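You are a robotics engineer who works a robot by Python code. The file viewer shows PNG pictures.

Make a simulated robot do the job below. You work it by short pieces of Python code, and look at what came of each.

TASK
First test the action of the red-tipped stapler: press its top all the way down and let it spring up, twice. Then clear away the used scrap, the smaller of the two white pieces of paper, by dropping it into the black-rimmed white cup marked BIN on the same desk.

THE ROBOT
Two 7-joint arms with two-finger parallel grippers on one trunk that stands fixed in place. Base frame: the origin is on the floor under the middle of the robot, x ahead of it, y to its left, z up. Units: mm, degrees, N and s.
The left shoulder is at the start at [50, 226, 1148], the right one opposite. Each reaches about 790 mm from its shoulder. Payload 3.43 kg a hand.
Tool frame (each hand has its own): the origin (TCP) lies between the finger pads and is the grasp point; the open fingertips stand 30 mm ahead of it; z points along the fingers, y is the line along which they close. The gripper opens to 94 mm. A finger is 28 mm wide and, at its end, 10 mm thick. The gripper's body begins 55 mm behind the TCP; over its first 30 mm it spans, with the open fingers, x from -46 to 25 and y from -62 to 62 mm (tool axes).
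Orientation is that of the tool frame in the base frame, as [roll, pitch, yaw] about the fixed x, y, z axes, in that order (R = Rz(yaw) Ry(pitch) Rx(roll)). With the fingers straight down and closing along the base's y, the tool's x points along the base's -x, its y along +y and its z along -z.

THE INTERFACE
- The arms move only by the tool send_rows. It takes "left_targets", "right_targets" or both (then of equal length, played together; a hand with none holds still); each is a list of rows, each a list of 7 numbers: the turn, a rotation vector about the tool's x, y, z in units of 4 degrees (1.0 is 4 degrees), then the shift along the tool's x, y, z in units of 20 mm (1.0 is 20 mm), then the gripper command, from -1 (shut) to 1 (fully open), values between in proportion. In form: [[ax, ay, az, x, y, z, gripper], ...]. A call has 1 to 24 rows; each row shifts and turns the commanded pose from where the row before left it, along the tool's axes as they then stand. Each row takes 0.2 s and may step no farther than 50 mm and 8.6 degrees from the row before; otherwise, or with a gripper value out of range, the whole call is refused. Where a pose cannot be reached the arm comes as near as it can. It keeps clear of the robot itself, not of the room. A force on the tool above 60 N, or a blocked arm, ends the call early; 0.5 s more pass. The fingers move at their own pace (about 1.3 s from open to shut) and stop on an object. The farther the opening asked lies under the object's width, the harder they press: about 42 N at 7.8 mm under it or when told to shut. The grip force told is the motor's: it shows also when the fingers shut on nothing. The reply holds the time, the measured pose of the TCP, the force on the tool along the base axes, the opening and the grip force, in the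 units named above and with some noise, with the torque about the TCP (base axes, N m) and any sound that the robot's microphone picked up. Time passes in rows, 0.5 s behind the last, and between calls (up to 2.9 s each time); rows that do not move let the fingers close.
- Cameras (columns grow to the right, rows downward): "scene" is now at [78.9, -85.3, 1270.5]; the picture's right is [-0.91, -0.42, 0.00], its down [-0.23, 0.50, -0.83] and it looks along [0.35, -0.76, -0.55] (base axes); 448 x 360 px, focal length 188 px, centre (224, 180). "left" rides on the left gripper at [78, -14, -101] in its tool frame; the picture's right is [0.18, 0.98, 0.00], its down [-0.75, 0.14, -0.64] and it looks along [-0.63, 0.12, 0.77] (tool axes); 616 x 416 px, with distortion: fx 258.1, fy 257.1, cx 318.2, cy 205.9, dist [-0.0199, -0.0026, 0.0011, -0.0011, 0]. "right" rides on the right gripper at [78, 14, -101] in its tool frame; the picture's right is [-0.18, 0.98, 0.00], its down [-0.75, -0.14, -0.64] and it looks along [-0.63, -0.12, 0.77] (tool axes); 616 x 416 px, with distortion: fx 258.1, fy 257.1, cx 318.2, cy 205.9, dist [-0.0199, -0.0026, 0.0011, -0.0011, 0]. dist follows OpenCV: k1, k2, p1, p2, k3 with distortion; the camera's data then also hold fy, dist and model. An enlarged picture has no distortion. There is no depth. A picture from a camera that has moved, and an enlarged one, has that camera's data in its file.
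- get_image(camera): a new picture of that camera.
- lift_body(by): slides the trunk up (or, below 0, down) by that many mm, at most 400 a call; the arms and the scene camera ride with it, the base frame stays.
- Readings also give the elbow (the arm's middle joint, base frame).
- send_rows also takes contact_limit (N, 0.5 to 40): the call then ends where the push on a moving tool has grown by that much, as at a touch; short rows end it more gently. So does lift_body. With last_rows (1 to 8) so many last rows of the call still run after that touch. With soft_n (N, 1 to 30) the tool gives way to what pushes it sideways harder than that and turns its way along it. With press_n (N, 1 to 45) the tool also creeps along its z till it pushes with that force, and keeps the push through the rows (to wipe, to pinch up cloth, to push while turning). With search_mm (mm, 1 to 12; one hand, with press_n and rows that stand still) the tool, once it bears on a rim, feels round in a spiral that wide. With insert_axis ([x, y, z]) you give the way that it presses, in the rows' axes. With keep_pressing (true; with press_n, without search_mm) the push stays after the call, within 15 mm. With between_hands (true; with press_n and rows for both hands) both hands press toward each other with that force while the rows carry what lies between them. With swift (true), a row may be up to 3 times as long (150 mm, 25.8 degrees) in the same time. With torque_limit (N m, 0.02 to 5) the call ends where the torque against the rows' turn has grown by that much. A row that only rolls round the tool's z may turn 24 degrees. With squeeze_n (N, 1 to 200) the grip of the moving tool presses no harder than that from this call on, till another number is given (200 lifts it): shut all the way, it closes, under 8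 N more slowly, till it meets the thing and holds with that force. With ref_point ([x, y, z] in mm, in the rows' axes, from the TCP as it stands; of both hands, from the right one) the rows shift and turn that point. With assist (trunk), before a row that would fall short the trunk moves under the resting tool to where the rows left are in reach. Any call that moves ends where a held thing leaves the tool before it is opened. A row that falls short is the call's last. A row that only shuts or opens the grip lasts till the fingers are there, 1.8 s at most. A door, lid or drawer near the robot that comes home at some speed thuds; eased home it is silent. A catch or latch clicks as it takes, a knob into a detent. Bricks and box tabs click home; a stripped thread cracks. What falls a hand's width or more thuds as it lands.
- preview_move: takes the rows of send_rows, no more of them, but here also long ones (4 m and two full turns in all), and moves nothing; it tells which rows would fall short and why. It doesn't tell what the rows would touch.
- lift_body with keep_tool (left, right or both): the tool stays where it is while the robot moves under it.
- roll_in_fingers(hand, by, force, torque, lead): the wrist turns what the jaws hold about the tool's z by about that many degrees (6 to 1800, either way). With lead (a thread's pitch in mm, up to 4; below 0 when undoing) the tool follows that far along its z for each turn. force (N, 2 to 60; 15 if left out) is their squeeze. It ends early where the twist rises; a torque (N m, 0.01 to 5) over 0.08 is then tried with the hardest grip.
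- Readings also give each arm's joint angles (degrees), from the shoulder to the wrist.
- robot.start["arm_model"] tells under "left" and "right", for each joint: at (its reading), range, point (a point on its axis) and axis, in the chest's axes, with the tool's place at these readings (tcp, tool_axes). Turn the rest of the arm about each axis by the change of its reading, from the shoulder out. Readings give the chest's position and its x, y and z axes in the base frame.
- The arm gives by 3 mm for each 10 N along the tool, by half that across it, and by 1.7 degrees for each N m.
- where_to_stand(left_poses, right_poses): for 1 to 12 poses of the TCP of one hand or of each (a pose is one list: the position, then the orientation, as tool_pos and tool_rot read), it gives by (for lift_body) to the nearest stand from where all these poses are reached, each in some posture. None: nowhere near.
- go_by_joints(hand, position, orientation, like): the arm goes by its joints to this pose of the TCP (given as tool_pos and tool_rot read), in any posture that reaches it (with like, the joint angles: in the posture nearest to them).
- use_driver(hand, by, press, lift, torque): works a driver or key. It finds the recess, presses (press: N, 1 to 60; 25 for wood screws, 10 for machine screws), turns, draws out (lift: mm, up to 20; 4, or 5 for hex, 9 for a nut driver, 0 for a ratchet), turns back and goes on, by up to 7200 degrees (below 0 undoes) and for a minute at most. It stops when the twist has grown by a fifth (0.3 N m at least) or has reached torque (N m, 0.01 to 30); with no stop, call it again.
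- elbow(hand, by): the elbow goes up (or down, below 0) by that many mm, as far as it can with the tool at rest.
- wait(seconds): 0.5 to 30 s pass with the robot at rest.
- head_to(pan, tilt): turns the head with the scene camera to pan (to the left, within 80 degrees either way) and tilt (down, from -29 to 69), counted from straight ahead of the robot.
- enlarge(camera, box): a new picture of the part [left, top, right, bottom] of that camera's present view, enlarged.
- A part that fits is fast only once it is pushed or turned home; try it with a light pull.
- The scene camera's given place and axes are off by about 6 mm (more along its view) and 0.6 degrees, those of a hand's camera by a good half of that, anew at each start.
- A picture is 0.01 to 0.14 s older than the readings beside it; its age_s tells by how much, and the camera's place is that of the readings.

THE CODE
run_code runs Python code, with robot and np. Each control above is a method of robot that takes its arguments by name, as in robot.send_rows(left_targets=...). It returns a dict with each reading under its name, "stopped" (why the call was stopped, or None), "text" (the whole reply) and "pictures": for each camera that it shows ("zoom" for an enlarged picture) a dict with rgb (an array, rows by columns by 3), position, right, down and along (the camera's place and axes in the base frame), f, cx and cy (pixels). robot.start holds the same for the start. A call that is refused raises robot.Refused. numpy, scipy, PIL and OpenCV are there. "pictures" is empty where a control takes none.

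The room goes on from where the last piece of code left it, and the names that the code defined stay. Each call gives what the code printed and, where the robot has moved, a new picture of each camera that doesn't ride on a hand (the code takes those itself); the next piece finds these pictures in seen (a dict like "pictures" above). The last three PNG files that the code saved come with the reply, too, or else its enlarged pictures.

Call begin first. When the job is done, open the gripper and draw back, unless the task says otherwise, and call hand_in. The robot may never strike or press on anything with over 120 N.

Request:
begin()

```text
The code runs in /workdir/runs/start0.
clock: 0.0
left_tool_pos: [344.9, -37.7, 1126.7]
left_tool_rot: [-179.9, 0.0, -179.9]
left_contact_force: [0.4, 0.8, 0.5]
left_ft_torque: [0.02, -0.01, -0.03]
left_width: 93.9
left_grasp_force: 0.0
left_joint angles: [111.0, 8.8, -80.4, 96.1, -67.7, 99.7, -88.8]
left_elbow: [331.1, 251.7, 1259.6]
right_tool_pos: [258.0, -318.6, 1114.5]
right_tool_rot: [-180.0, 0.0, -180.0]
right_contact_force: [0.8, 0.3, -0.2]
right_ft_torque: [-0.01, 0.02, 0.02]
right_width: 94.0
right_grasp_force: 0.0
right_joint angles: [13.3, 106.8, 17.2, 132.7, -56.6, 100.0, -133.7]
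right_elbow: [47.3, -515.2, 1242.1]
trunk travel left (down, up): [-175.0, 92.0]
chest position: [-0.7, 0.1, 1147.2]
chest axes: [[1.0, 0.0, 0.0], [0.0, 1.0, 0.0], [0.0, 0.0, 1.0]]
head pan, tilt: [-65.5, 33.5]
at 0 s; pictures: scene
```

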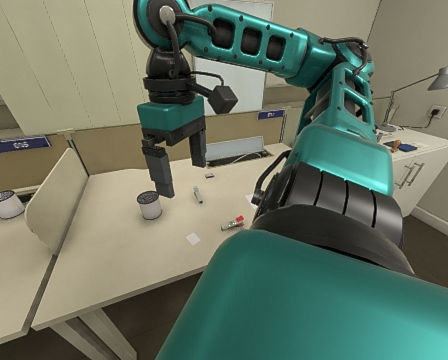

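```python
from PIL import Image
import json
print(robot.start.keys())
print(robot.start['arm_model'])
def save(p,name,scale=1):
    im=Image.fromarray(np.asarray(p['rgb']).astype('uint8'))
    if scale!=1: im=im.resize((int(im.width*scale),int(im.height*scale)),Image.LANCZOS)
    im.save(name)
r=robot.get_image(camera='right'); save(r['pictures']['right'],'r.png'); print(r['text']); print({k:v for k,v in r['pictures']['right'].items() if k!='rgb'})
r=robot.get_image(camera='left'); save(r['pictures']['left'],'l.png')
r=robot.enlarge(camera='scene',box=[120,140,280,270]); save(r['pictures']['zoom'],'z.png'); print({k:v for k,v in r['pictures']['zoom'].items() if k!='rgb'})
```

```text
dict_keys(['stopped', 'text', 'clock', 'left_tool_pos', 'left_tool_rot', 'left_contact_force', 'left_ft_torque', 'left_width', 'left_grasp_force', 'left_joint angles', 'left_elbow', 'right_tool_pos', 'right_tool_rot', 'right_contact_force', 'right_ft_torque', 'right_width', 'right_grasp_force', 'right_joint angles', 'right_elbow', 'trunk travel left (down, up)', 'chest position', 'chest axes', 'head pan, tilt', 'pictures', 'arm_model'])
{'left': {'at': [110.99, 8.77, -80.44, 96.14, -67.69, 99.73, -88.82], 'range': [[-66.0, 170.0], [-23.0, 147.0], [-147.0, 147.0], [2.0, 144.0], [-164.0, 164.0], [-115.0, 115.0], [-172.0, 172.0]], 'point': [[50.0, 161.2, 0.0], [50.0, 225.6, 0.0], [134.1, 239.5, 32.3], [331.9, 252.4, 111.7], [348.7, 160.7, 135.2], [345.1, -36.3, 169.2], [345.1, -36.4, 114.2]], 'axis': [[0.0, -1.0, 0.0], [-0.3583, 0.0, 0.9336], [-0.9227, -0.1524, -0.3541], [0.3769, -0.1642, -0.9116], [0.0183, 0.9853, -0.1699], [0.9998, -0.0185, 0.0004], [-0.0004, 0.0008, 1.0]], 'slides': [False, False, False, False, False, False, False], 'tcp': [345.1, -36.5, -20.8], 'tool_axes': [[-1.0, -0.0021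, -0.0004], [-0.0021, 1.0, -0.0008], [0.0004, -0.0008, -1.0]]}, 'right': {'at': [13.3, 106.77, 17.24, 132.67, -56.57, 100.04, -133.72], 'range': [[-66.0, 170.0], [-23.0, 147.0], [-147.0, 147.0], [2.0, 144.0], [-164.0, 164.0], [-115.0, 115.0], [-172.0, 172.0]], 'point': [[50.0, -161.2, 0.0], [50.0, -225.6, 0.0], [43.9, -312.9, 25.6], [47.1, -514.8, 95.2], [121.9, -460.7, 122.5], [257.9, -318.4, 157.3], [257.9, -318.4, 102.3]], 'axis': [[0.0, -1.0, 0.0], [-0.9732, 0.0, -0.2301], [-0.0664, -0.9575, 0.2808], [-0.4989, 0.2756, 0.8217], [0.6804, 0.7118, 0.1743], [-0.7229, 0.691, -0.0001], [0.0, -0.0001, -1.0]], 'slides': [False, False, False, False, False, False, False], 'tcp': [257.9, -318.4, -32.7], 'tool_axes': [[-1.0, -0.0002, 0.0], [-0.0002, 1.0, -0.0001], [0.0, -0.0001, -1.0]]}}
taken
{'position': array([ 181.2, -304.5, 1215.6]), 'right': array([ 0.1817,  0.9833, -0.0012]), 'down': array([ 0.7543, -0.1386,  0.6417]), 'along': array([ 0.6309, -0.1175, -0.767 ]), 'f': 258.1, 'cx': 318.2, 'cy': 205.9, 'fy': 257.1, 'dist': array([-0.0199, -0.0026,  0.0011, -0.0011,  0.    ]), 'model': 'radial', 'age_s': 0.048}
{'position': array([  78.9,  -85.3, 1270.5]), 'right': array([-0.9097, -0.4152,  0.    ]), 'down': array([-0.2291,  0.5019, -0.834 ]), 'along': array([ 0.3463, -0.7587, -0.5517]), 'f': 520.4, 'cx': 290.5, 'cy': 110.8, 'age_s': 0.045}
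at 0 s; pictures: r.png, l.png, z.png
```

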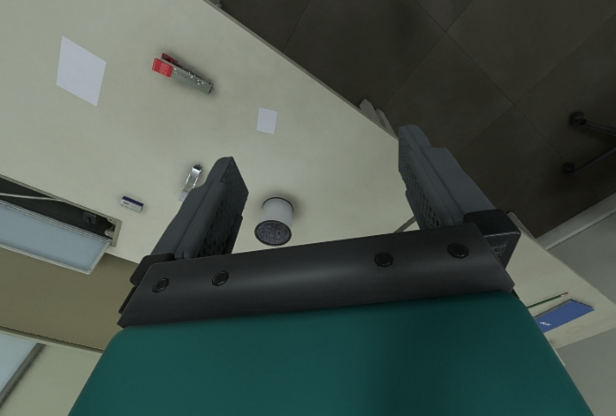

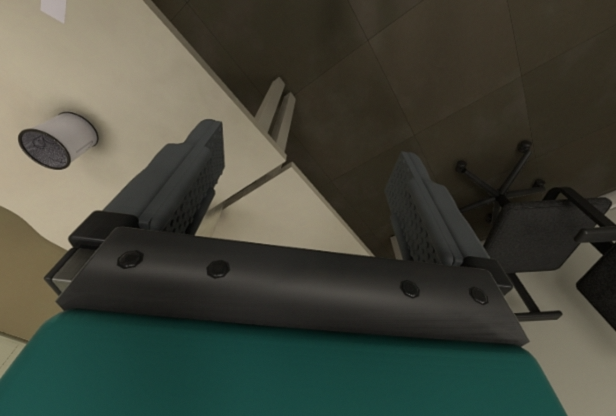

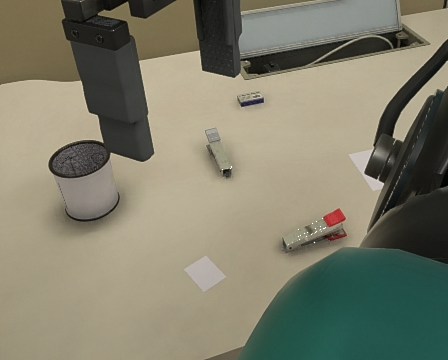

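```python
import cv2
from scipy.spatial.transform import Rotation as Rot
def ray(p,u,v):
    if 'dist' in p and p.get('dist') is not None:
        K=np.array([[p['f'],0,p['cx']],[0,p.get('fy',p['f']),p['cy']],[0,0,1]])
        x,y=cv2.undistortPoints(np.array([[[u,v]]],float),K,np.array(p['dist'],float))[0,0]
    else:
        x=(u-p['cx'])/p['f']; y=(v-p['cy'])/p.get('fy',p['f'])
    d=np.array(p['along'])+x*np.array(p['right'])+y*np.array(p['down'])
    return np.array(p['position'],float), d/np.linalg.norm(d)
def tri(*obs):
    A=np.zeros((3,3));b=np.zeros(3);R=[]
    for p,u,v in obs:
        o,d=ray(p,u,v);M=np.eye(3)-np.outer(d,d);A+=M;b+=M@o;R.append((o,M))
    X=np.linalg.solve(A,b)
    return X.round(1),[round(float(np.linalg.norm(M@(X-o))),1) for o,M in R]
def onz(p,u,v,z):
    o,d=ray(p,u,v);return (o+d*(z-o[2])/d[2]).round(1)
def proj(p,X):
    d=np.array(X,float)-np.array(p['position']);c=np.array([d@p['right'],d@p['down'],d@p['along']])
    if 'dist' in p and p.get('dist') is not None:
        K=np.array([[p['f'],0,p['cx']],[0,p.get('fy',p['f']),p['cy']],[0,0,1]])
        return cv2.projectPoints(c[None],np.zeros(3),np.zeros(3),K,np.array(p['dist'],float))[0].ravel()
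    return np.array([p['cx']+p['f']*c[0]/c[2],p['cy']+p.get('fy',p['f'])*c[1]/c[2]])
Z0=r['pictures']['zoom']
R0=robot.get_image(camera='right')['pictures']['right']
L0=robot.get_image(camera='left')['pictures']['left']
print('paper',tri((Z0,205,273),(R0,267,121),(L0,54,7)))
print('red',tri((Z0,334,217),(R0,162,67)))
print('cup top',tri((Z0,80,159),(R0,273,233),(L0,45,148)))
print('staples box',tri((Z0,250,97),(R0,132,203)))
Z1=robot.enlarge(camera='right',box=[130,30,300,150])['pictures']['zoom'];save(Z1,'z1.png')
Z2=robot.enlarge(camera='right',box=[220,170,330,260])['pictures']['zoom'];save(Z2,'z2.png')
Z3=robot.enlarge(camera='scene',box=[0,150,100,240])['pictures']['zoom'];save(Z3,'z3.png')
```

```text
paper (array([ 344.8, -427.2,  759.1]), [5.2, 3.4, 3.3])
red (array([ 224.4, -547. ,  790.8]), [3.8, 3.8])
cup top (array([ 547.3, -463.4,  840.6]), [8.1, 4.8, 3.6])
staples box (array([ 457.6, -760.7,  788.7]), [6.7, 6.7])
at 0 s; pictures: z1.png, z2.png, z3.png
```

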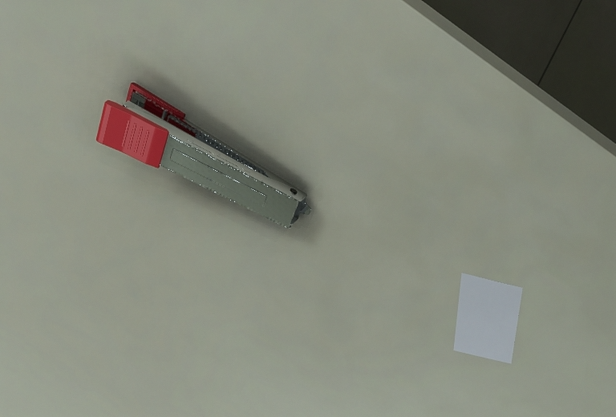

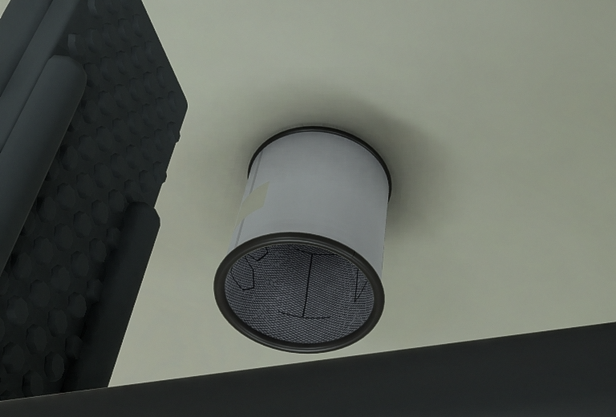

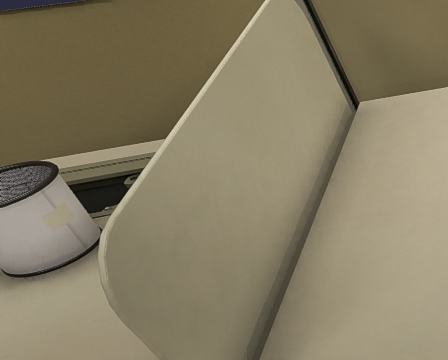

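```python
zt=755
for n,(u,v) in dict(e1=(210,2),e2=(396,136),big1=(62,36),big2=(106,62),big3=(97,106),big4=(56,85),st2a=(197,167),st2b=(182,198),cupb=(277,205)).items():
    print(n,onz(R0,u,v,zt))
for u,v in [(461,274),(522,288),(513,363),(454,350)]: print('paper',onz(Z1,u,v,zt))
for u,v in [(131,83),(305,205)]: print('stapler',onz(Z1,u,v,zt+5))
state={}
def upd(r):
    for k in r:
        if k not in('pictures','text'): state[k]=r[k]
    return r
upd(robot.start)
def Rm(rpy): return Rot.from_euler('xyz',rpy,degrees=True).as_matrix()
def pose(h='right'): return np.array(state[h+'_tool_pos'],float),Rm(state[h+'_tool_rot'])
def mkrows(p0,R0_,p1,R1,g,step=30,astep=6,n=None):
    rv=Rot.from_matrix(R0_.T@R1).as_rotvec(degrees=True)
    d=np.array(p1,float)-p0
    if n is None: n=int(max(1,np.ceil(np.linalg.norm(d)/step),np.ceil(np.linalg.norm(rv)/astep)))
    rows=[];R=R0_.copy();dR=Rot.from_rotvec(rv/n,degrees=True).as_matrix()
    for i in range(n):
        s=R.T@(d/n)
        rows.append([*(rv/n/4),*(s/20),g]);R=R@dR
    return [[float(x) for x in r] for r in rows]
def show(r,h='right'):
    print('stopped',r.get('stopped'),'| t',r.get('clock'),'pos',r[h+'_tool_pos'],'rot',r[h+'_tool_rot'],'F',r[h+'_contact_force'],'T',r[h+'_ft_torque'],'w',r[h+'_width'],'gf',r[h+'_grasp_force'])
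grip={'right':1.0,'left':1.0}
def move(p1,R1=None,g=None,h='right',step=30,astep=6,quiet=False,**kw):
    p0,Rc=pose(h)
    if R1 is None: R1=Rc
    if g is None: g=grip[h]
    grip[h]=g
    rows=mkrows(p0,Rc,p1,R1,g,step,astep)
    for i in range(0,len(rows),24):
        r=upd(robot.send_rows(**{h+'_targets':rows[i:i+24]},**kw))
        if r['stopped']: break
    if not quiet: show(r,h)
    return r
def Rdown(yaw,tilt=0):
    # yaw: direction (deg) in which the hand camera looks (tool -x)
    return Rot.from_euler('z',yaw,degrees=True).as_matrix()@np.diag([-1.,1,-1])@Rot.from_euler('y',tilt,degrees=True).as_matrix()
def pic(cam='right',name=None):
    p=robot.get_image(camera=cam)['pictures'][cam]
    if name: save(p,name)
    return p
def zoom(box,cam='right',name=None):
    p=robot.enlarge(camera=cam,box=[int(b) for b in box])['pictures']['zoom']
    if name: save(p,name)
    return p
print(Rdown(0),pose()[1])
p0,Rc=pose()
rows=mkrows(p0,Rc,[260,-480,960],Rdown(-30),1)
print(robot.preview_move(right_targets=rows)['text'])
```

```text
e1 [ 160.7 -456.6  755. ]
e2 [ 415.6 -197.8  755. ]
big1 [ 152.9 -698.7  755. ]
big2 [ 199.6 -655.4  755. ]
big3 [ 259.1 -720.   755. ]
big4 [ 212.9 -765.3  755. ]
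st2a [ 410.6 -602.9  755. ]
st2b [ 480.6 -676.   755. ]
cupb [ 540.1 -468.6  755. ]
paper [ 317.3 -436.7  755. ]
paper [ 330.3 -407.1  755. ]
paper [ 370.1 -424.1  755. ]
paper [ 356.7 -454.3  755. ]
stapler [ 205.9 -555.7  760. ]
stapler [ 269.4 -500.5  760. ]
[[-1.  0.  0.]
 [ 0.  1.  0.]
 [ 0.  0. -1.]] [[-1.00000000e+00 -1.22464680e-16  1.49975978e-32]
 [-1.22464680e-16  1.00000000e+00 -1.22464680e-16]
 [ 0.00000000e+00 -1.22464680e-16 -1.00000000e+00]]
every row is in reach
at 0 s; pictures: scene
```

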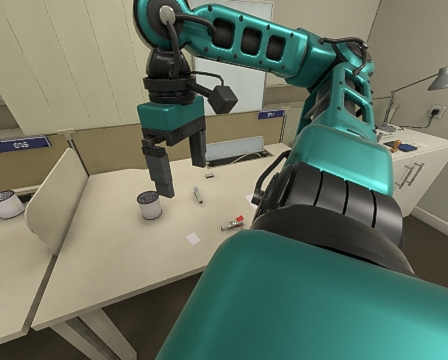

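```python
r=move([260,-480,960],Rdown(-30))
print(r['text'])
R1=pic('right','r.png')
```

```text
stopped None | t 2.2 pos [259.6, -479.9, 961.4] rot [179.9, -0.1, 150.3] F [-0.5, 0.1, 0.2] T [0.0, -0.01, -0.01] w 94.0 gf 0.1
clock: 2.2
left_tool_pos: [344.9, -37.6, 1126.7]
left_tool_rot: [-179.8, 0.0, -179.9]
left_contact_force: [0.7, -0.4, -0.7]
left_ft_torque: [0.03, 0.01, 0.02]
left_width: 93.9
left_grasp_force: 0.0
left_joint angles: [111.0, 8.8, -80.4, 96.2, -67.7, 99.7, -88.8]
left_elbow: [332.3, 251.8, 1261.1]
right_tool_pos: [259.6, -479.9, 961.4]
right_tool_rot: [179.9, -0.1, 150.3]
right_contact_force: [-0.5, 0.1, 0.2]
right_ft_torque: [0.0, -0.01, -0.01]
right_width: 94.0
right_grasp_force: 0.1
right_joint angles: [41.9, 115.8, -55.9, 120.9, -78.6, 71.2, -140.9]
right_elbow: [-18.0, -508.1, 1241.0]
right joints allow a turn about the tool's z of: [340.0, -30.0]
trunk travel left (down, up): [-175.0, 92.0]
chest position: [-0.7, 0.2, 1147.3]
chest axes: [[1.0, 0.0, 0.0001], [0.0, 1.0, -0.0001], [-0.0001, 0.0001, 1.0]]
head pan, tilt: [-65.5, 33.5]
at 2 s; pictures: scene, r.png
```

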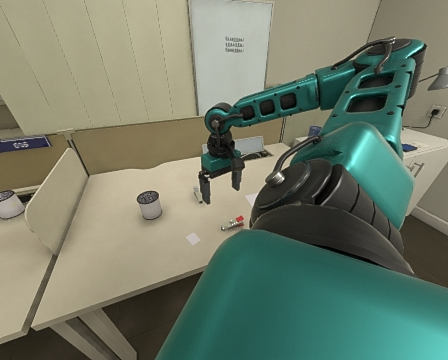

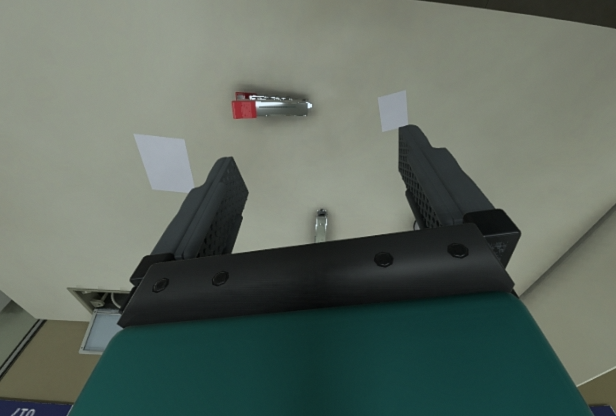

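```python
Za=zoom([215,65,335,145],name='z1.png')
Zb=zoom([345,75,445,145],name='z2.png')
Zc=zoom([170,195,270,255],'scene',name='z3.png')
```

```text
at 2 s; pictures: z1.png, z2.png, z3.png
```

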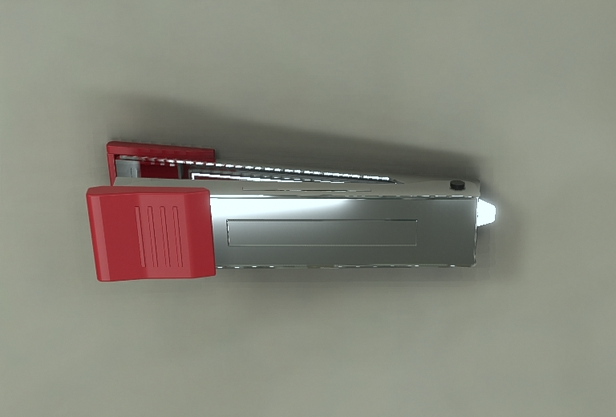

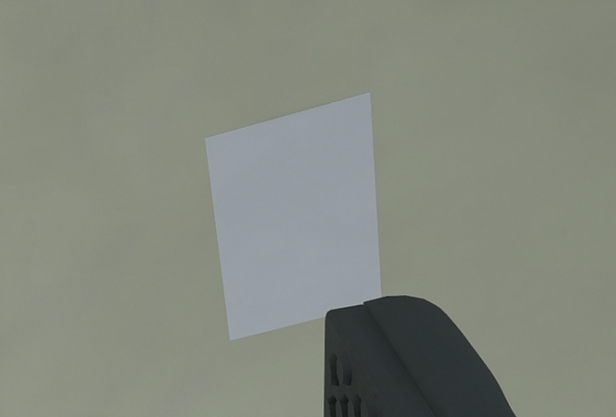

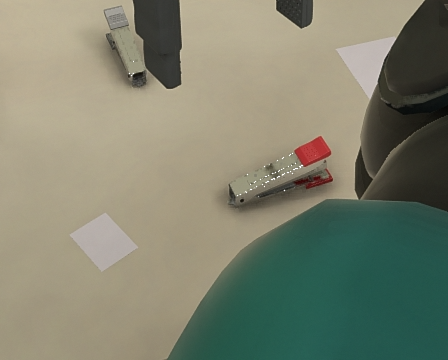

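```python
print('p1',tri((Z1,461,274),(Zb,205,138)))
print('p2',tri((Z1,522,288),(Zb,370,93)))
print('p4',tri((Z1,454,350),(Zb,230,340)))
print('red a',tri((Z1,107,101),(Za,88,189)))
print('red b',tri((Z1,96,140),(Za,98,281)))
print('red c',tri((Z1,159,167),(Za,216,275)))
print('red d',tri((Z1,168,131),(Za,210,191)))
print('base',tri((Z1,131,83),(Za,108,143)))
print('hinge',tri((Z1,294,191),(Za,457,185)))
print('rear1',tri((Z1,289,227),(Za,474,264)))
print('rear2',tri((Z1,299,201),(Za,476,197)))
```

```text
p1 (array([ 317.7, -437.7,  750.3]), [1.0, 1.0])
p2 (array([ 331.6, -408.2,  749.1]), [0.6, 0.6])
p4 (array([ 359.1, -456.5,  746.9]), [0.7, 0.7])
red a (array([ 207.7, -548.5,  798.2]), [0.3, 0.3])
red b (array([ 220.2, -561. ,  799.6]), [0.3, 0.3])
red c (array([ 236.9, -548.4,  784.6]), [0.3, 0.3])
red d (array([ 224.2, -535. ,  787.2]), [0.1, 0.1])
base (array([ 205.3, -551.1,  768.4]), [0.1, 0.1])
hinge (array([ 261.8, -502.7,  760.1]), [0.6, 0.6])
rear1 (array([ 276. , -510.3,  765.5]), [0.6, 0.6])
rear2 (array([ 265.4, -500.1,  765.3]), [0.7, 0.7])
at 2 s; pictures: none, as the robot has not moved
```

```python
ax=np.array([np.cos(np.radians(41)),np.sin(np.radians(41)),0]); nx=np.array([np.cos(np.radians(-49)),np.sin(np.radians(-49)),0])
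c=np.array([240,-532,0.])
r=move(c+ax*50+nx*0+[0,0,880],Rdown(-49),g=1)
Ra=pic('right','r1.png')
r=move(c-ax*50+nx*0+[0,0,880],Rdown(-49),g=1)
Rb=pic('right','r2.png')
```

```text
stopped None | t 3.5 pos [278.3, -498.4, 880.4] rot [-179.6, 0.2, 130.7] F [0.9, 0.1, 0.3] T [0.02, -0.02, 0.03] w 94.0 gf 0.1
stopped None | t 4.6 pos [202.4, -567.6, 879.1] rot [179.6, -0.1, 130.8] F [0.1, -0.3, 0.6] T [0.0, -0.03, 0.0] w 94.0 gf 0.0
at 5 s; pictures: scene, r1.png, r2.png
```

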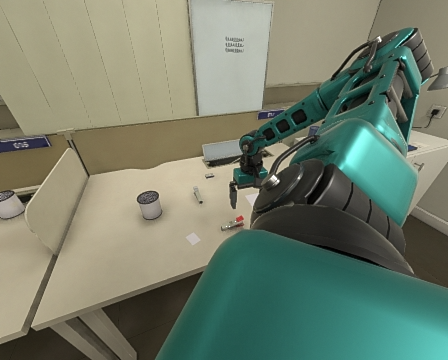

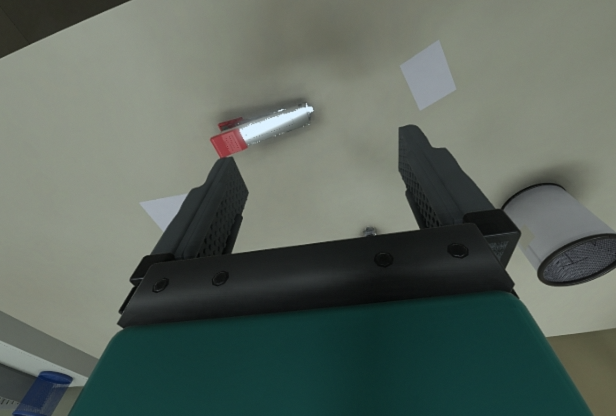

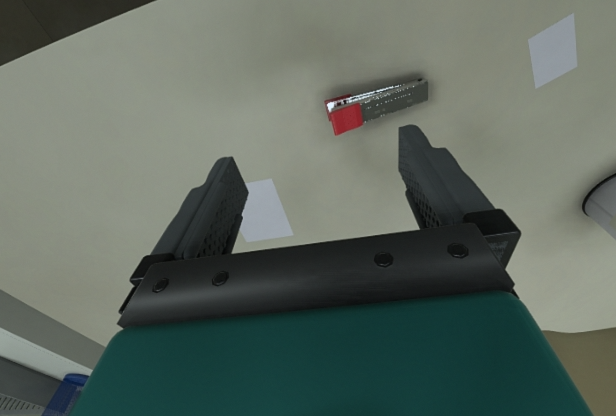

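```python
Zb1=zoom([310,60,440,148],name='z1.png')
Zb2=zoom([495,5,615,95],name='z2.png')
r=move(c+ax*50-nx*40+[0,0,870],Rdown(-49),g=1)
Rc1=pic('right')
u,v=proj(Rc1,[243,-530,780])
Zc1=zoom([u-70,v-47,u+70,v+47],name='z3.png')
```

```text
stopped None | t 5.9 pos [248.4, -467.5, 871.7] rot [-180.0, 0.0, 131.2] F [0.3, 0.0, 0.4] T [-0.02, -0.01, 0.01] w 94.0 gf 0.0
at 6 s; pictures: scene, z1.png, z2.png, z3.png
```

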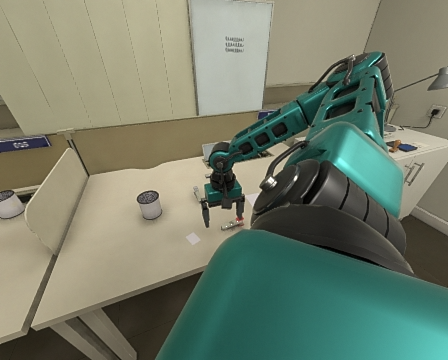

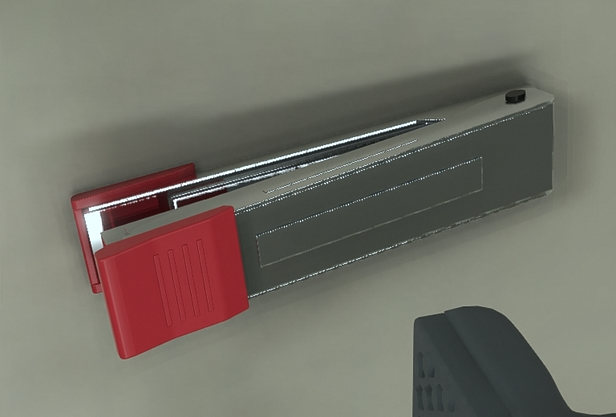

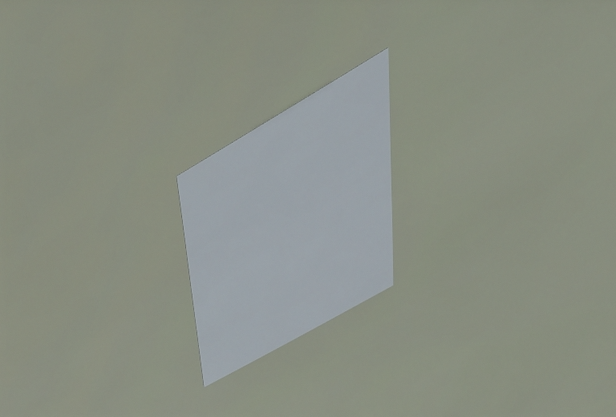

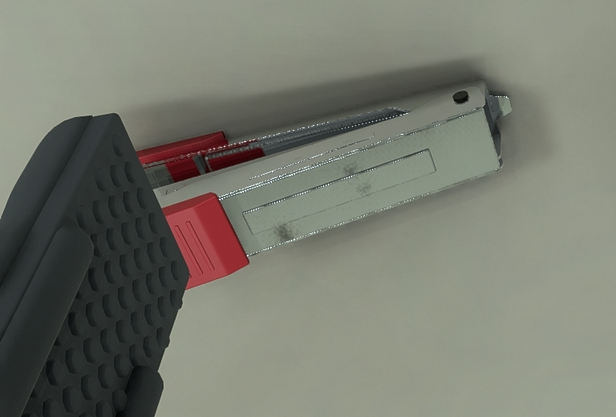

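```python
print('red a',tri((Z1,107,101),(Za,88,189),(Zb1,97,256),(Ra,210,139)))
print('red b',tri((Z1,96,140),(Za,98,281),(Zb1,122,359),(Ra,221,157)))
print('red c',tri((Z1,159,167),(Za,216,275),(Zb1,248,307),(Zc1,249,263)))
print('red d',tri((Z1,168,131),(Za,210,191),(Zb1,233,208),(Zc1,216,195)))
print('base',tri((Z1,131,83),(Za,108,143),(Zb1,72,197)))
print('base2',tri((Za,214,149),(Zb1,194,164),(Zc1,224,131)))
print('hinge',tri((Z1,294,191),(Za,457,185),(Zb1,515,96),(Zc1,461,97)))
print('rear1',tri((Z1,289,227),(Za,474,264),(Zb1,552,191),(Zc1,499,168)))
print('p1',tri((Z1,461,274),(Zb,205,138),(Zb2,177,177),(Ra,400,66)))
print('p2',tri((Z1,522,288),(Zb,370,93),(Zb2,388,48),(Ra,439,40)))
print('p3',tri((Z1,513,363),(Zb2,393,286),(Ra,457,90)))
print('p4',tri((Z1,454,350),(Zb,230,340),(Zb2,204,387),(Ra,420,110)))
```

```text
red a (array([ 208. , -557.1,  781.8]), [1.3, 1.0, 0.7, 0.7])
red b (array([ 221.2, -570.5,  781.7]), [1.6, 0.5, 0.5, 1.6])
red c (array([ 238.3, -554.5,  772.2]), [1.0, 0.7, 0.2, 0.3])
red d (array([ 225.4, -541.5,  772.7]), [1.2, 0.9, 0.2, 0.4])
base (array([ 205.5, -559.6,  750.7]), [1.3, 1.1, 0.9])
base2 (array([ 222.6, -544.3,  743.6]), [0.5, 0.4, 0.0])
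hinge (array([ 262.9, -504.8,  753.5]), [1.1, 0.6, 0.2, 0.4])
rear1 (array([ 277.3, -512.7,  759. ]), [0.9, 0.9, 0.3, 0.3])
p1 (array([ 318.7, -438. ,  746.1]), [1.6, 0.7, 0.6, 1.0])
p2 (array([ 332.3, -408.2,  746.1]), [1.1, 0.4, 0.5, 0.8])
p3 (array([ 374.6, -426.7,  743.9]), [0.3, 0.2, 0.5])
p4 (array([ 359.8, -456.7,  744.7]), [1.2, 0.3, 0.4, 1.2])
at 6 s; pictures: none, as the robot has not moved
```

```python
ax=np.array([np.cos(np.radians(44)),np.sin(np.radians(44)),0]); nx=np.array([np.cos(np.radians(-46)),np.sin(np.radians(-46)),0])
r=upd(robot.send_rows(right_targets=[[0,0,0,0,0,0,-1]])); grip['right']=-1; show(r)
P=np.array([225.,-553.5,0])
r=move(P+[0,0,865],Rdown(-46))
r=move(P+[0,0,828],Rdown(-46),step=10)
Rh=pic('right','r.png')
Zh=zoom([230,90,410,210],name='z1.png')
Zs=zoom([200,195,270,250],'scene',name='z2.png')
```

```text
stopped None | t 7.4 pos [248.4, -467.3, 871.7] rot [-180.0, 0.0, 131.2] F [-0.4, 0.8, 0.1] T [0.0, -0.01, 0.0] w 0.0 gf 31.9
stopped None | t 8.5 pos [226.2, -552.1, 863.9] rot [179.8, -0.1, 133.9] F [-0.7, 0.2, 0.3] T [0.0, 0.0, -0.01] w 0.0 gf 31.5
stopped None | t 9.8 pos [226.0, -553.9, 827.7] rot [-179.9, 0.1, 134.4] F [1.1, 0.6, 0.2] T [0.0, -0.03, -0.03] w 0.0 gf 31.9
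at 10 s; pictures: scene, r.png, z1.png, z2.png
```

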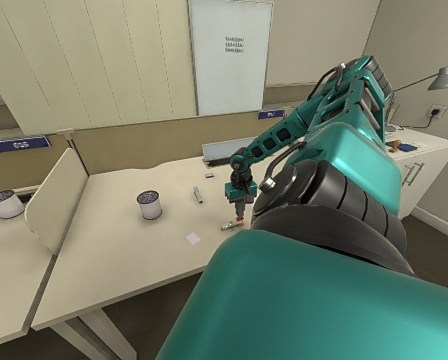

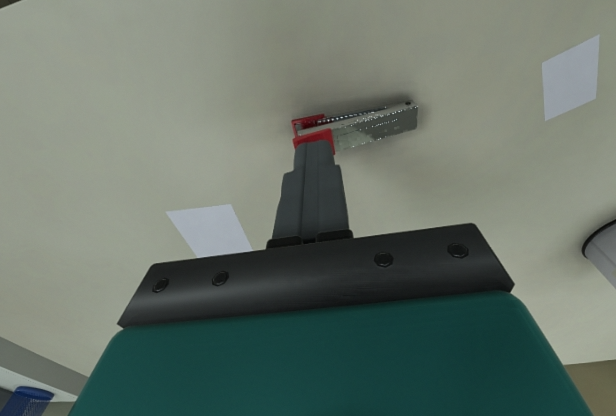

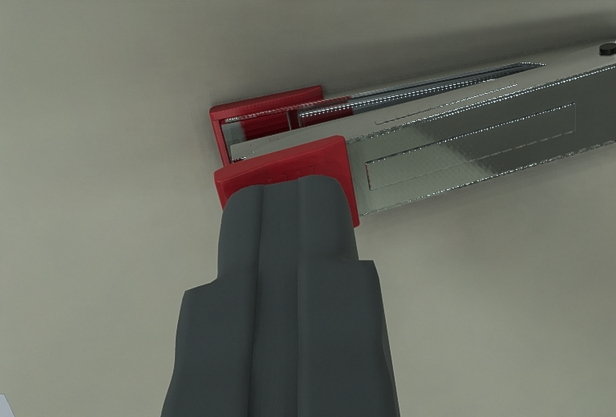

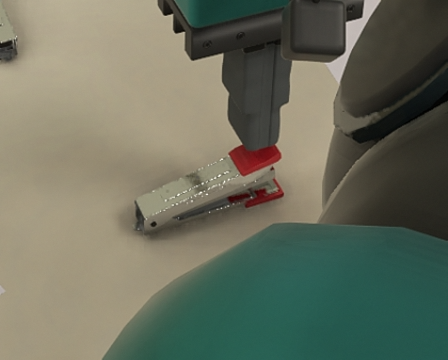

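```python
print('red a',tri((Za,88,189),(Zb1,97,256),(Ra,210,139),(Zh,215,172)))
print('red d',tri((Za,210,191),(Zb1,233,208),(Zc1,216,195),(Zh,344,137)))
print('red c',tri((Za,216,275),(Zb1,248,307),(Zc1,249,263),(Zh,359,225)))
print('base',tri((Za,108,143),(Zb1,72,197),(Zh,209,109)))
p,Rc=pose()
for q in [(0,0,30),(10,0,30),(10,10,30),(10,-10,30),(14,0,30)]:
    print(q,proj(Zh,p+Rc@np.array(q)))
r=move(p+[0,0,-25],step=2.5,contact_limit=2.0)
Zh2=zoom([260,80,440,200],name='z1.png')
Zs=zoom([200,195,270,250],'scene',name='z2.png')
print(r['text'])
```

```text
red a (array([ 207.5, -557.3,  780.2]), [0.8, 0.9, 0.6, 0.8])
red d (array([ 225.3, -541.6,  771.4]), [0.5, 0.5, 0.3, 0.5])
red c (array([ 238.2, -554.4,  771.6]), [0.5, 0.3, 0.3, 0.3])
base (array([ 205.6, -561.4,  743.9]), [0.2, 0.4, 0.5])
(0, 0, 30) [311.65355005 264.15150705]
(10, 0, 30) [300.96958591 211.85186513]
(10, 10, 30) [361.84621542 201.6921159 ]
(10, -10, 30) [241.08362934 221.84628017]
(14, 0, 30) [296.42604709 189.61054622]
stopped stopped in row 7 (right hand): the force on the tool changed by as much as was asked; the commanded pose now lies on the row's line, as far along as the tool got | t 11.6 pos [227.2, -554.6, 814.5] rot [-179.9, 0.1, 134.4] F [0.1, 0.5, 0.9] T [0.01, 0.03, -0.03] w 0.0 gf 31.1
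clock: 11.6
left_tool_pos: [344.9, -37.6, 1126.6]
left_tool_rot: [-179.9, 0.0, -179.9]
left_contact_force: [0.6, 0.0, 0.4]
left_ft_torque: [0.02, 0.01, -0.02]
left_width: 93.9
left_grasp_force: 0.0
left_joint angles: [111.0, 8.8, -80.4, 96.1, -67.6, 99.8, -88.8]
left_elbow: [334.5, 249.1, 1258.0]
right_tool_pos: [227.2, -554.6, 814.5]
right_tool_rot: [-179.9, 0.1, 134.4]
right_contact_force: [0.1, 0.5, 0.9]
right_ft_torque: [0.01, 0.03, -0.03]
right_width: 0.0
right_grasp_force: 31.1
right_joint angles: [31.1, 107.1, -75.5, 104.2, -83.8, 45.2, -137.5]
right_elbow: [16.9, -522.2, 1212.0]
right joints allow a turn about the tool's z of: [310.0, -30.0]
trunk travel left (down, up): [-174.0, 92.0]
chest position: [1.5, 0.9, 1147.0]
chest axes: [[1.0, 0.0, 0.0], [0.0, 1.0, 0.0], [0.0, 0.0, 1.0]]
head pan, tilt: [-65.5, 33.5]
stopped in row 7 (right hand): the force on the tool changed by as much as was asked; the commanded pose now lies on the row's line, as far along as the tool got
at 12 s; pictures: scene, z1.png, z2.png
```

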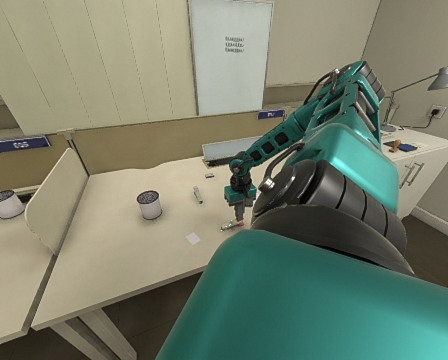

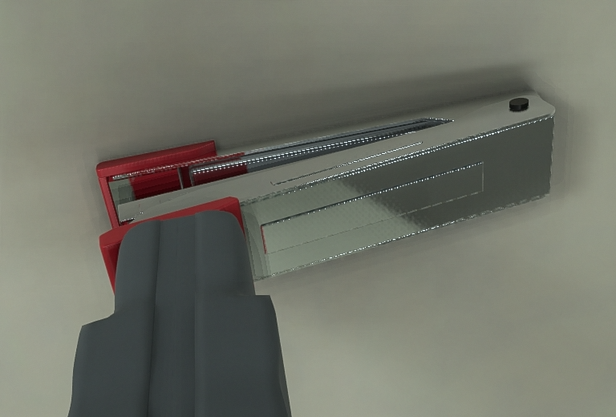

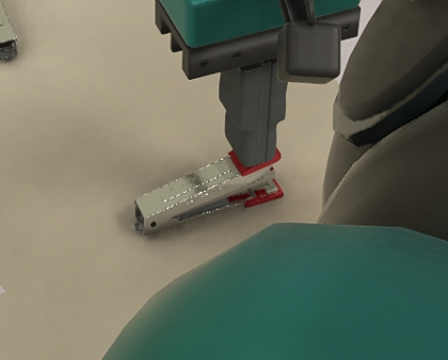

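```python
def step(d,h='right',n=1,still=0,g=None,**kw):
    p,Rc=pose(h); s=Rc.T@np.array(d,float)/n/20
    if g is not None: grip[h]=g
    rows=[[0,0,0,*map(float,s),grip[h]]]*n+[[0,0,0,0,0,0,grip[h]]]*still
    r=upd(robot.send_rows(**{h+'_targets':rows},**kw)); show(r,h)
    for l in r['text'].split('\n'):
        if 'sound' in l.lower() or 'heard' in l.lower() or 'micro' in l.lower(): print('   ',l)
    return r
step([0,0,2],still=1)
p,_=pose()
step([224.5-p[0],-554.2-p[1],0],n=2,still=2)
for i in range(5):
    r=step([0,0,-3],n=2,still=3)
    if r['right_contact_force'][2]>15: break
Zh2=zoom([260,80,440,200],name='z1.png')
Zs=zoom([200,195,270,250],'scene',name='z2.png')
```

```text
stopped None | t 12.1 pos [225.8, -556.8, 817.6] rot [-179.9, 0.1, 134.4] F [0.1, 0.9, -0.1] T [0.04, -0.01, 0.02] w 0.0 gf 31.0
stopped None | t 13.0 pos [223.8, -552.9, 817.2] rot [-179.9, 0.2, 134.4] F [0.0, -0.3, 0.9] T [-0.05, 0.01, 0.04] w 0.0 gf 31.2
stopped None | t 14.1 pos [225.5, -552.3, 813.8] rot [-179.9, 0.2, 134.4] F [-0.5, -0.3, 2.6] T [-0.03, 0.02, 0.0] w 0.0 gf 31.6
stopped None | t 15.2 pos [224.5, -551.8, 811.2] rot [-179.8, 0.2, 134.4] F [-1.3, -0.5, 2.0] T [-0.04, 0.02, 0.01] w 0.0 gf 32.0
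stopped None | t 16.3 pos [224.4, -552.2, 808.9] rot [-179.8, 0.2, 134.4] F [0.2, -0.8, 3.1] T [-0.01, 0.0, -0.01] w 0.0 gf 31.4
stopped None | t 17.4 pos [223.7, -553.0, 806.8] rot [-179.8, 0.2, 134.4] F [0.0, -1.1, 4.3] T [-0.04, 0.02, 0.03] w 0.0 gf 31.7
stopped None | t 18.5 pos [224.7, -552.2, 803.6] rot [-179.8, 0.2, 134.4] F [0.3, -0.2, 5.2] T [-0.04, 0.02, 0.02] w 0.0 gf 31.3
at 19 s; pictures: scene, z1.png, z2.png
```

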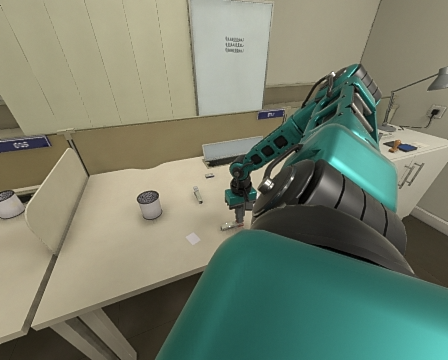

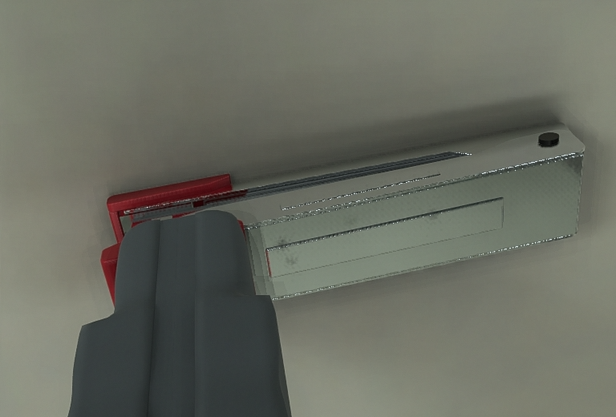

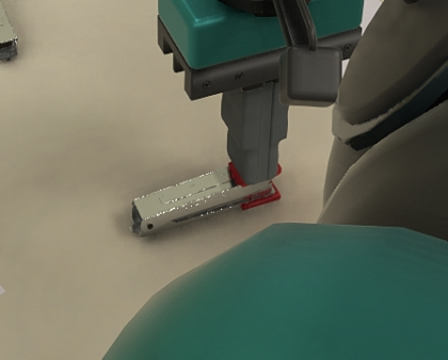

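```python
for i in range(10):
    r=step([0,0,-2],n=2,still=3)
    if r['right_contact_force'][2]>22: break
Zh2=zoom([260,80,440,200],name='z1.png')
Zs=zoom([200,195,270,250],'scene',name='z2.png')
```

```text
stopped None | t 19.6 pos [223.6, -552.2, 802.1] rot [-179.8, 0.2, 134.4] F [-0.6, -0.6, 5.5] T [-0.03, 0.04, 0.03] w 0.0 gf 31.8
stopped None | t 20.7 pos [223.5, -553.5, 799.3] rot [-179.6, 0.1, 134.2] F [-1.4, -1.1, 6.9] T [-0.08, 0.09, -0.01] w 0.0 gf 31.6
stopped None | t 21.8 pos [223.9, -552.1, 798.3] rot [-179.6, 0.1, 134.2] F [-2.3, -2.1, 7.1] T [-0.06, 0.03, -0.02] w 0.0 gf 31.9
stopped None | t 22.9 pos [223.8, -552.6, 797.9] rot [-179.7, 0.3, 134.3] F [-2.8, -0.9, 10.7] T [0.02, 0.09, 0.04] w 0.0 gf 31.3
stopped None | t 24.0 pos [224.0, -552.7, 797.8] rot [-179.7, 0.1, 134.3] F [-3.7, 2.4, 15.0] T [0.1, 0.1, 0.08] w 0.0 gf 31.7
stopped None | t 25.1 pos [224.2, -552.7, 797.7] rot [-179.8, 0.2, 134.3] F [-2.5, 0.0, 22.1] T [0.04, 0.17, 0.04] w 0.0 gf 31.1
at 25 s; pictures: scene, z1.png, z2.png
```

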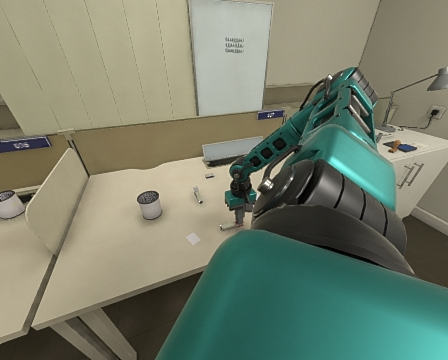

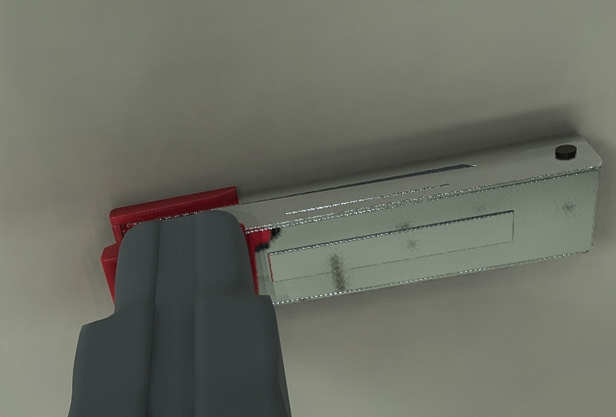

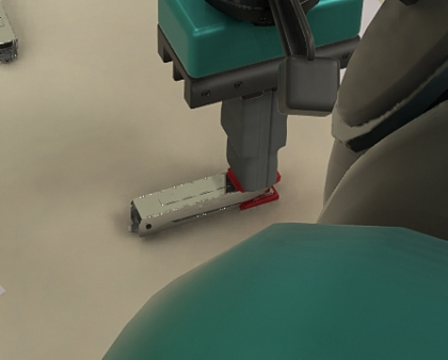

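```python
for i in range(6):
    r=step([0,0,-1.5],n=2,still=3)
    if r['right_contact_force'][2]>39: break
print(r['text'])
Zh2=zoom([260,80,440,200],name='z1.png')
Zs=zoom([210,200,260,240],'scene',name='z2.png')
```

```text
stopped None | t 26.2 pos [225.1, -552.6, 797.7] rot [-179.8, 0.2, 134.3] F [-3.0, 0.4, 23.6] T [0.05, 0.14, 0.04] w 0.0 gf 31.8
stopped None | t 27.3 pos [225.4, -552.6, 797.6] rot [-179.6, 0.4, 134.2] F [-4.3, 0.8, 24.5] T [0.03, 0.16, 0.02] w 0.0 gf 31.5
stopped None | t 28.4 pos [225.2, -553.7, 797.5] rot [-179.5, 0.4, 134.2] F [-2.9, -0.3, 29.9] T [0.07, 0.12, 0.03] w 0.0 gf 31.6
stopped None | t 29.5 pos [225.4, -553.8, 797.5] rot [-179.6, 0.4, 134.2] F [-3.8, 0.2, 31.6] T [0.11, 0.14, 0.01] w 0.0 gf 32.1
stopped None | t 30.6 pos [225.5, -553.8, 797.4] rot [-179.6, 0.3, 134.2] F [-3.2, 0.6, 32.1] T [0.06, 0.11, 0.03] w 0.0 gf 31.1
stopped None | t 31.7 pos [225.5, -553.4, 797.7] rot [-179.6, 0.4, 134.2] F [-3.6, 0.7, 37.4] T [0.12, 0.17, 0.01] w 0.0 gf 31.8
clock: 31.7
left_tool_pos: [343.3, -33.8, 1128.7]
left_tool_rot: [-179.8, 0.1, -180.0]
left_contact_force: [-0.1, 1.0, 0.8]
left_mean force: [0.08, -0.12, 0.16]
left_ft_torque: [0.02, -0.01, 0.0]
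left_width: 93.9
left_grasp_force: 0.1
left_joint angles: [111.0, 8.8, -80.4, 96.1, -67.7, 99.8, -88.8]
left_elbow: [334.5, 249.1, 1258.0]
right_tool_pos: [225.5, -553.4, 797.7]
right_tool_rot: [-179.6, 0.4, 134.2]
right_contact_force: [-3.6, 0.7, 37.4]
right_mean force: [-4.37, 0.56, 37.32]
right_ft_torque: [0.12, 0.17, 0.01]
right_width: 0.0
right_grasp_force: 31.8
right_joint angles: [29.6, 104.6, -76.4, 102.4, -85.3, 43.0, -136.3]
right_elbow: [24.9, -525.5, 1201.6]
right joints allow a turn about the tool's z of: [300.0, -30.0]
trunk travel left (down, up): [-174.0, 92.0]
chest position: [-1.1, 4.0, 1146.0]
chest axes: [[1.0, 0.0, 0.0017], [0.0, 1.0, -0.0035], [-0.0017, 0.0035, 1.0]]
head pan, tilt: [-65.5, 33.5]
at 32 s; pictures: scene, z1.png, z2.png
```

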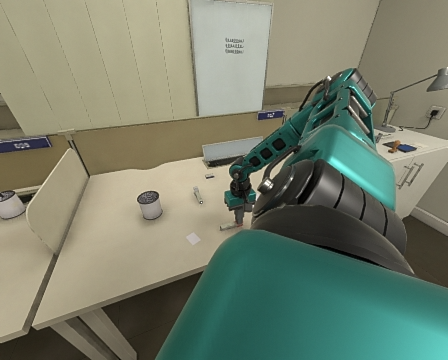

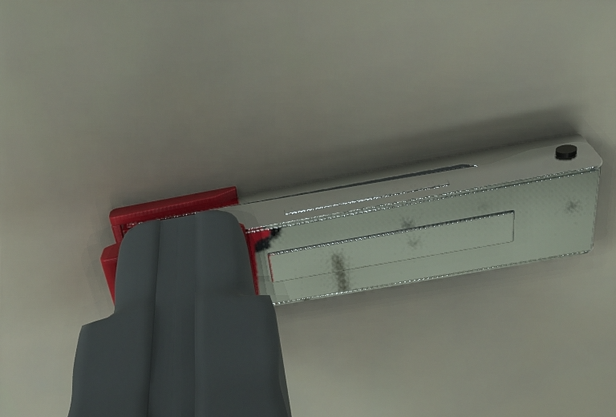

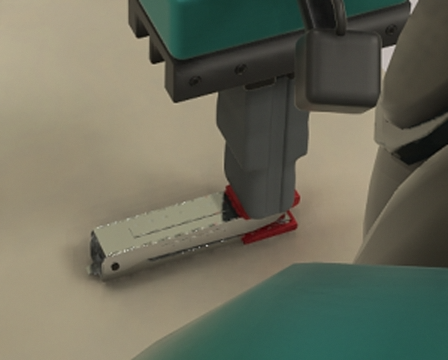

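```python
r=step([0,0,44],n=8,still=3)
Zh3=zoom([260,80,440,200],name='z1.png')
Zs3=zoom([210,200,260,240],'scene',name='z2.png')
for n,X in dict(a=(207.5,-557.3,780.2),d=(225.3,-541.6,771.4),base=(205.6,-561.4,743.9),h=(262.9,-504.8,753.5)).items(): print(n,proj(Zh3,X))
```

```text
stopped None | t 34.0 pos [225.9, -553.8, 825.1] rot [-179.7, 0.1, 134.3] F [0.4, 0.0, 0.0] T [-0.01, 0.01, -0.02] w 0.0 gf 31.1
a [104.00701617 220.06068668]
d [233.49923751 182.92794751]
base [101.26477279 152.91839088]
h [498.69629626  96.71119622]
at 34 s; pictures: scene, z1.png, z2.png
```

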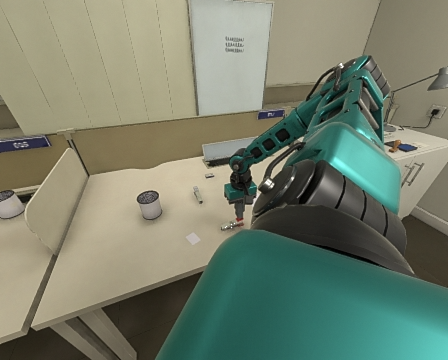

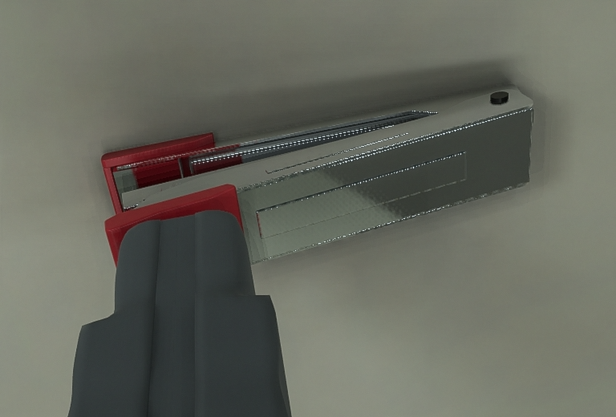

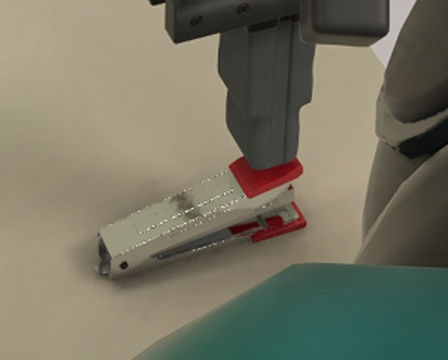

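```python
p,_=pose()
r=step([224.8-p[0],-553.6-p[1],800-p[2]],n=10,still=2)
for i in range(10):
    r=step([0,0,-3],n=2,still=2)
    if r['right_contact_force'][2]>32: break
Zh2=zoom([260,80,440,200],name='z1.png')
Zs=zoom([210,200,260,240],'scene',name='z2.png')
```

```text
stopped None | t 36.5 pos [224.6, -553.3, 801.9] rot [-179.7, 0.2, 134.3] F [-0.1, -1.2, 4.8] T [-0.03, 0.07, 0.0] w 0.0 gf 31.3
stopped None | t 37.4 pos [222.9, -553.4, 799.5] rot [-179.6, 0.2, 134.2] F [-2.7, -1.0, 7.5] T [-0.04, 0.07, 0.01] w 0.0 gf 31.7
stopped None | t 38.3 pos [223.6, -553.8, 798.1] rot [-179.7, 0.2, 134.2] F [-1.3, -1.3, 9.3] T [-0.01, 0.07, 0.0] w 0.0 gf 31.3
stopped None | t 39.2 pos [223.7, -553.9, 797.9] rot [-179.7, 0.1, 134.3] F [-3.4, 0.6, 16.5] T [0.05, 0.08, 0.0] w 0.0 gf 31.8
stopped None | t 40.1 pos [223.9, -554.0, 797.8] rot [-179.7, 0.2, 134.3] F [-3.4, 1.8, 22.7] T [0.09, 0.13, 0.02] w 0.0 gf 31.4
stopped None | t 41.0 pos [223.9, -553.9, 797.7] rot [-179.8, 0.3, 134.2] F [-1.6, 0.6, 28.1] T [0.08, 0.13, 0.02] w 0.0 gf 31.5
stopped None | t 41.9 pos [224.0, -554.0, 797.6] rot [-179.7, 0.4, 134.2] F [-2.7, 1.9, 36.7] T [0.14, 0.13, 0.0] w 0.0 gf 31.5
at 42 s; pictures: scene, z1.png, z2.png
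```

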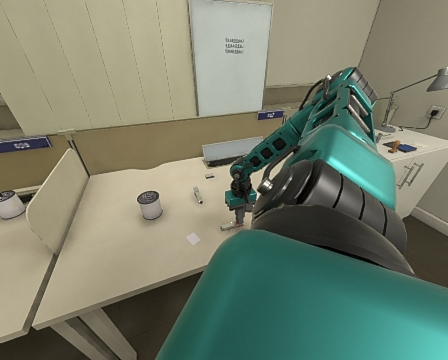

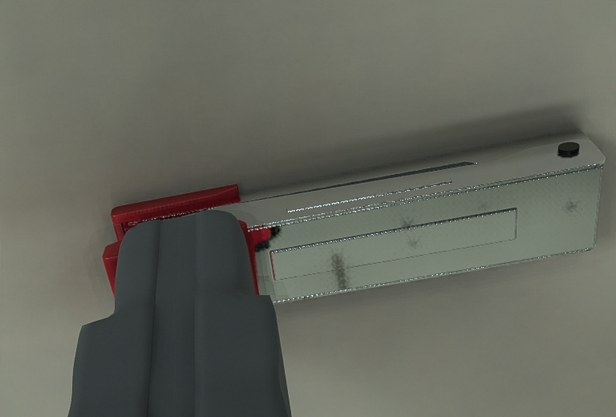

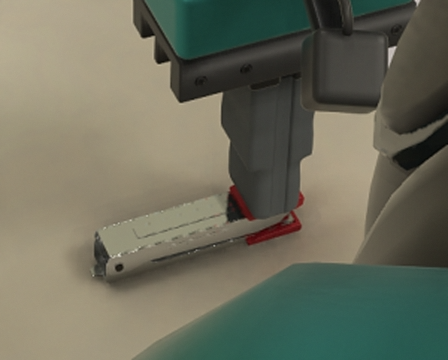

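```python
r=step([0,0,48],n=8,still=3)
Zs3=zoom([210,200,260,240],'scene',name='z2.png')
p,_=pose()
move([p[0],p[1],870])
PC=np.array([346.3,-432.4,0])
move(PC+[0,0,870],Rdown(-24),g=0.2)
move(PC+[0,0,815],Rdown(-24),step=15)
Rp=pic('right','r.png')
u,v=proj(Rp,PC+[0,0,743])
Zp=zoom([u-75,v-50,u+75,v+50],name='z1.png')
```

```text
stopped None | t 44.2 pos [223.6, -552.6, 830.6] rot [-179.8, 0.0, 134.3] F [0.4, -0.1, 0.0] T [0.0, 0.05, -0.02] w 0.0 gf 31.6
stopped None | t 45.1 pos [224.2, -553.5, 869.1] rot [-179.8, 0.0, 134.3] F [-0.8, -0.7, -0.2] T [0.01, -0.01, 0.03] w 0.0 gf 31.8
stopped None | t 46.7 pos [348.8, -432.0, 870.1] rot [-179.9, 0.2, 156.0] F [-0.2, -0.4, 0.0] T [-0.04, -0.06, -0.01] w 56.3 gf 0.1
stopped None | t 48.0 pos [343.2, -432.6, 814.6] rot [180.0, 0.1, 155.8] F [0.4, 0.1, -0.5] T [0.04, 0.0, -0.01] w 56.3 gf 0.0
at 48 s; pictures: scene, z2.png, r.png, z1.png
```

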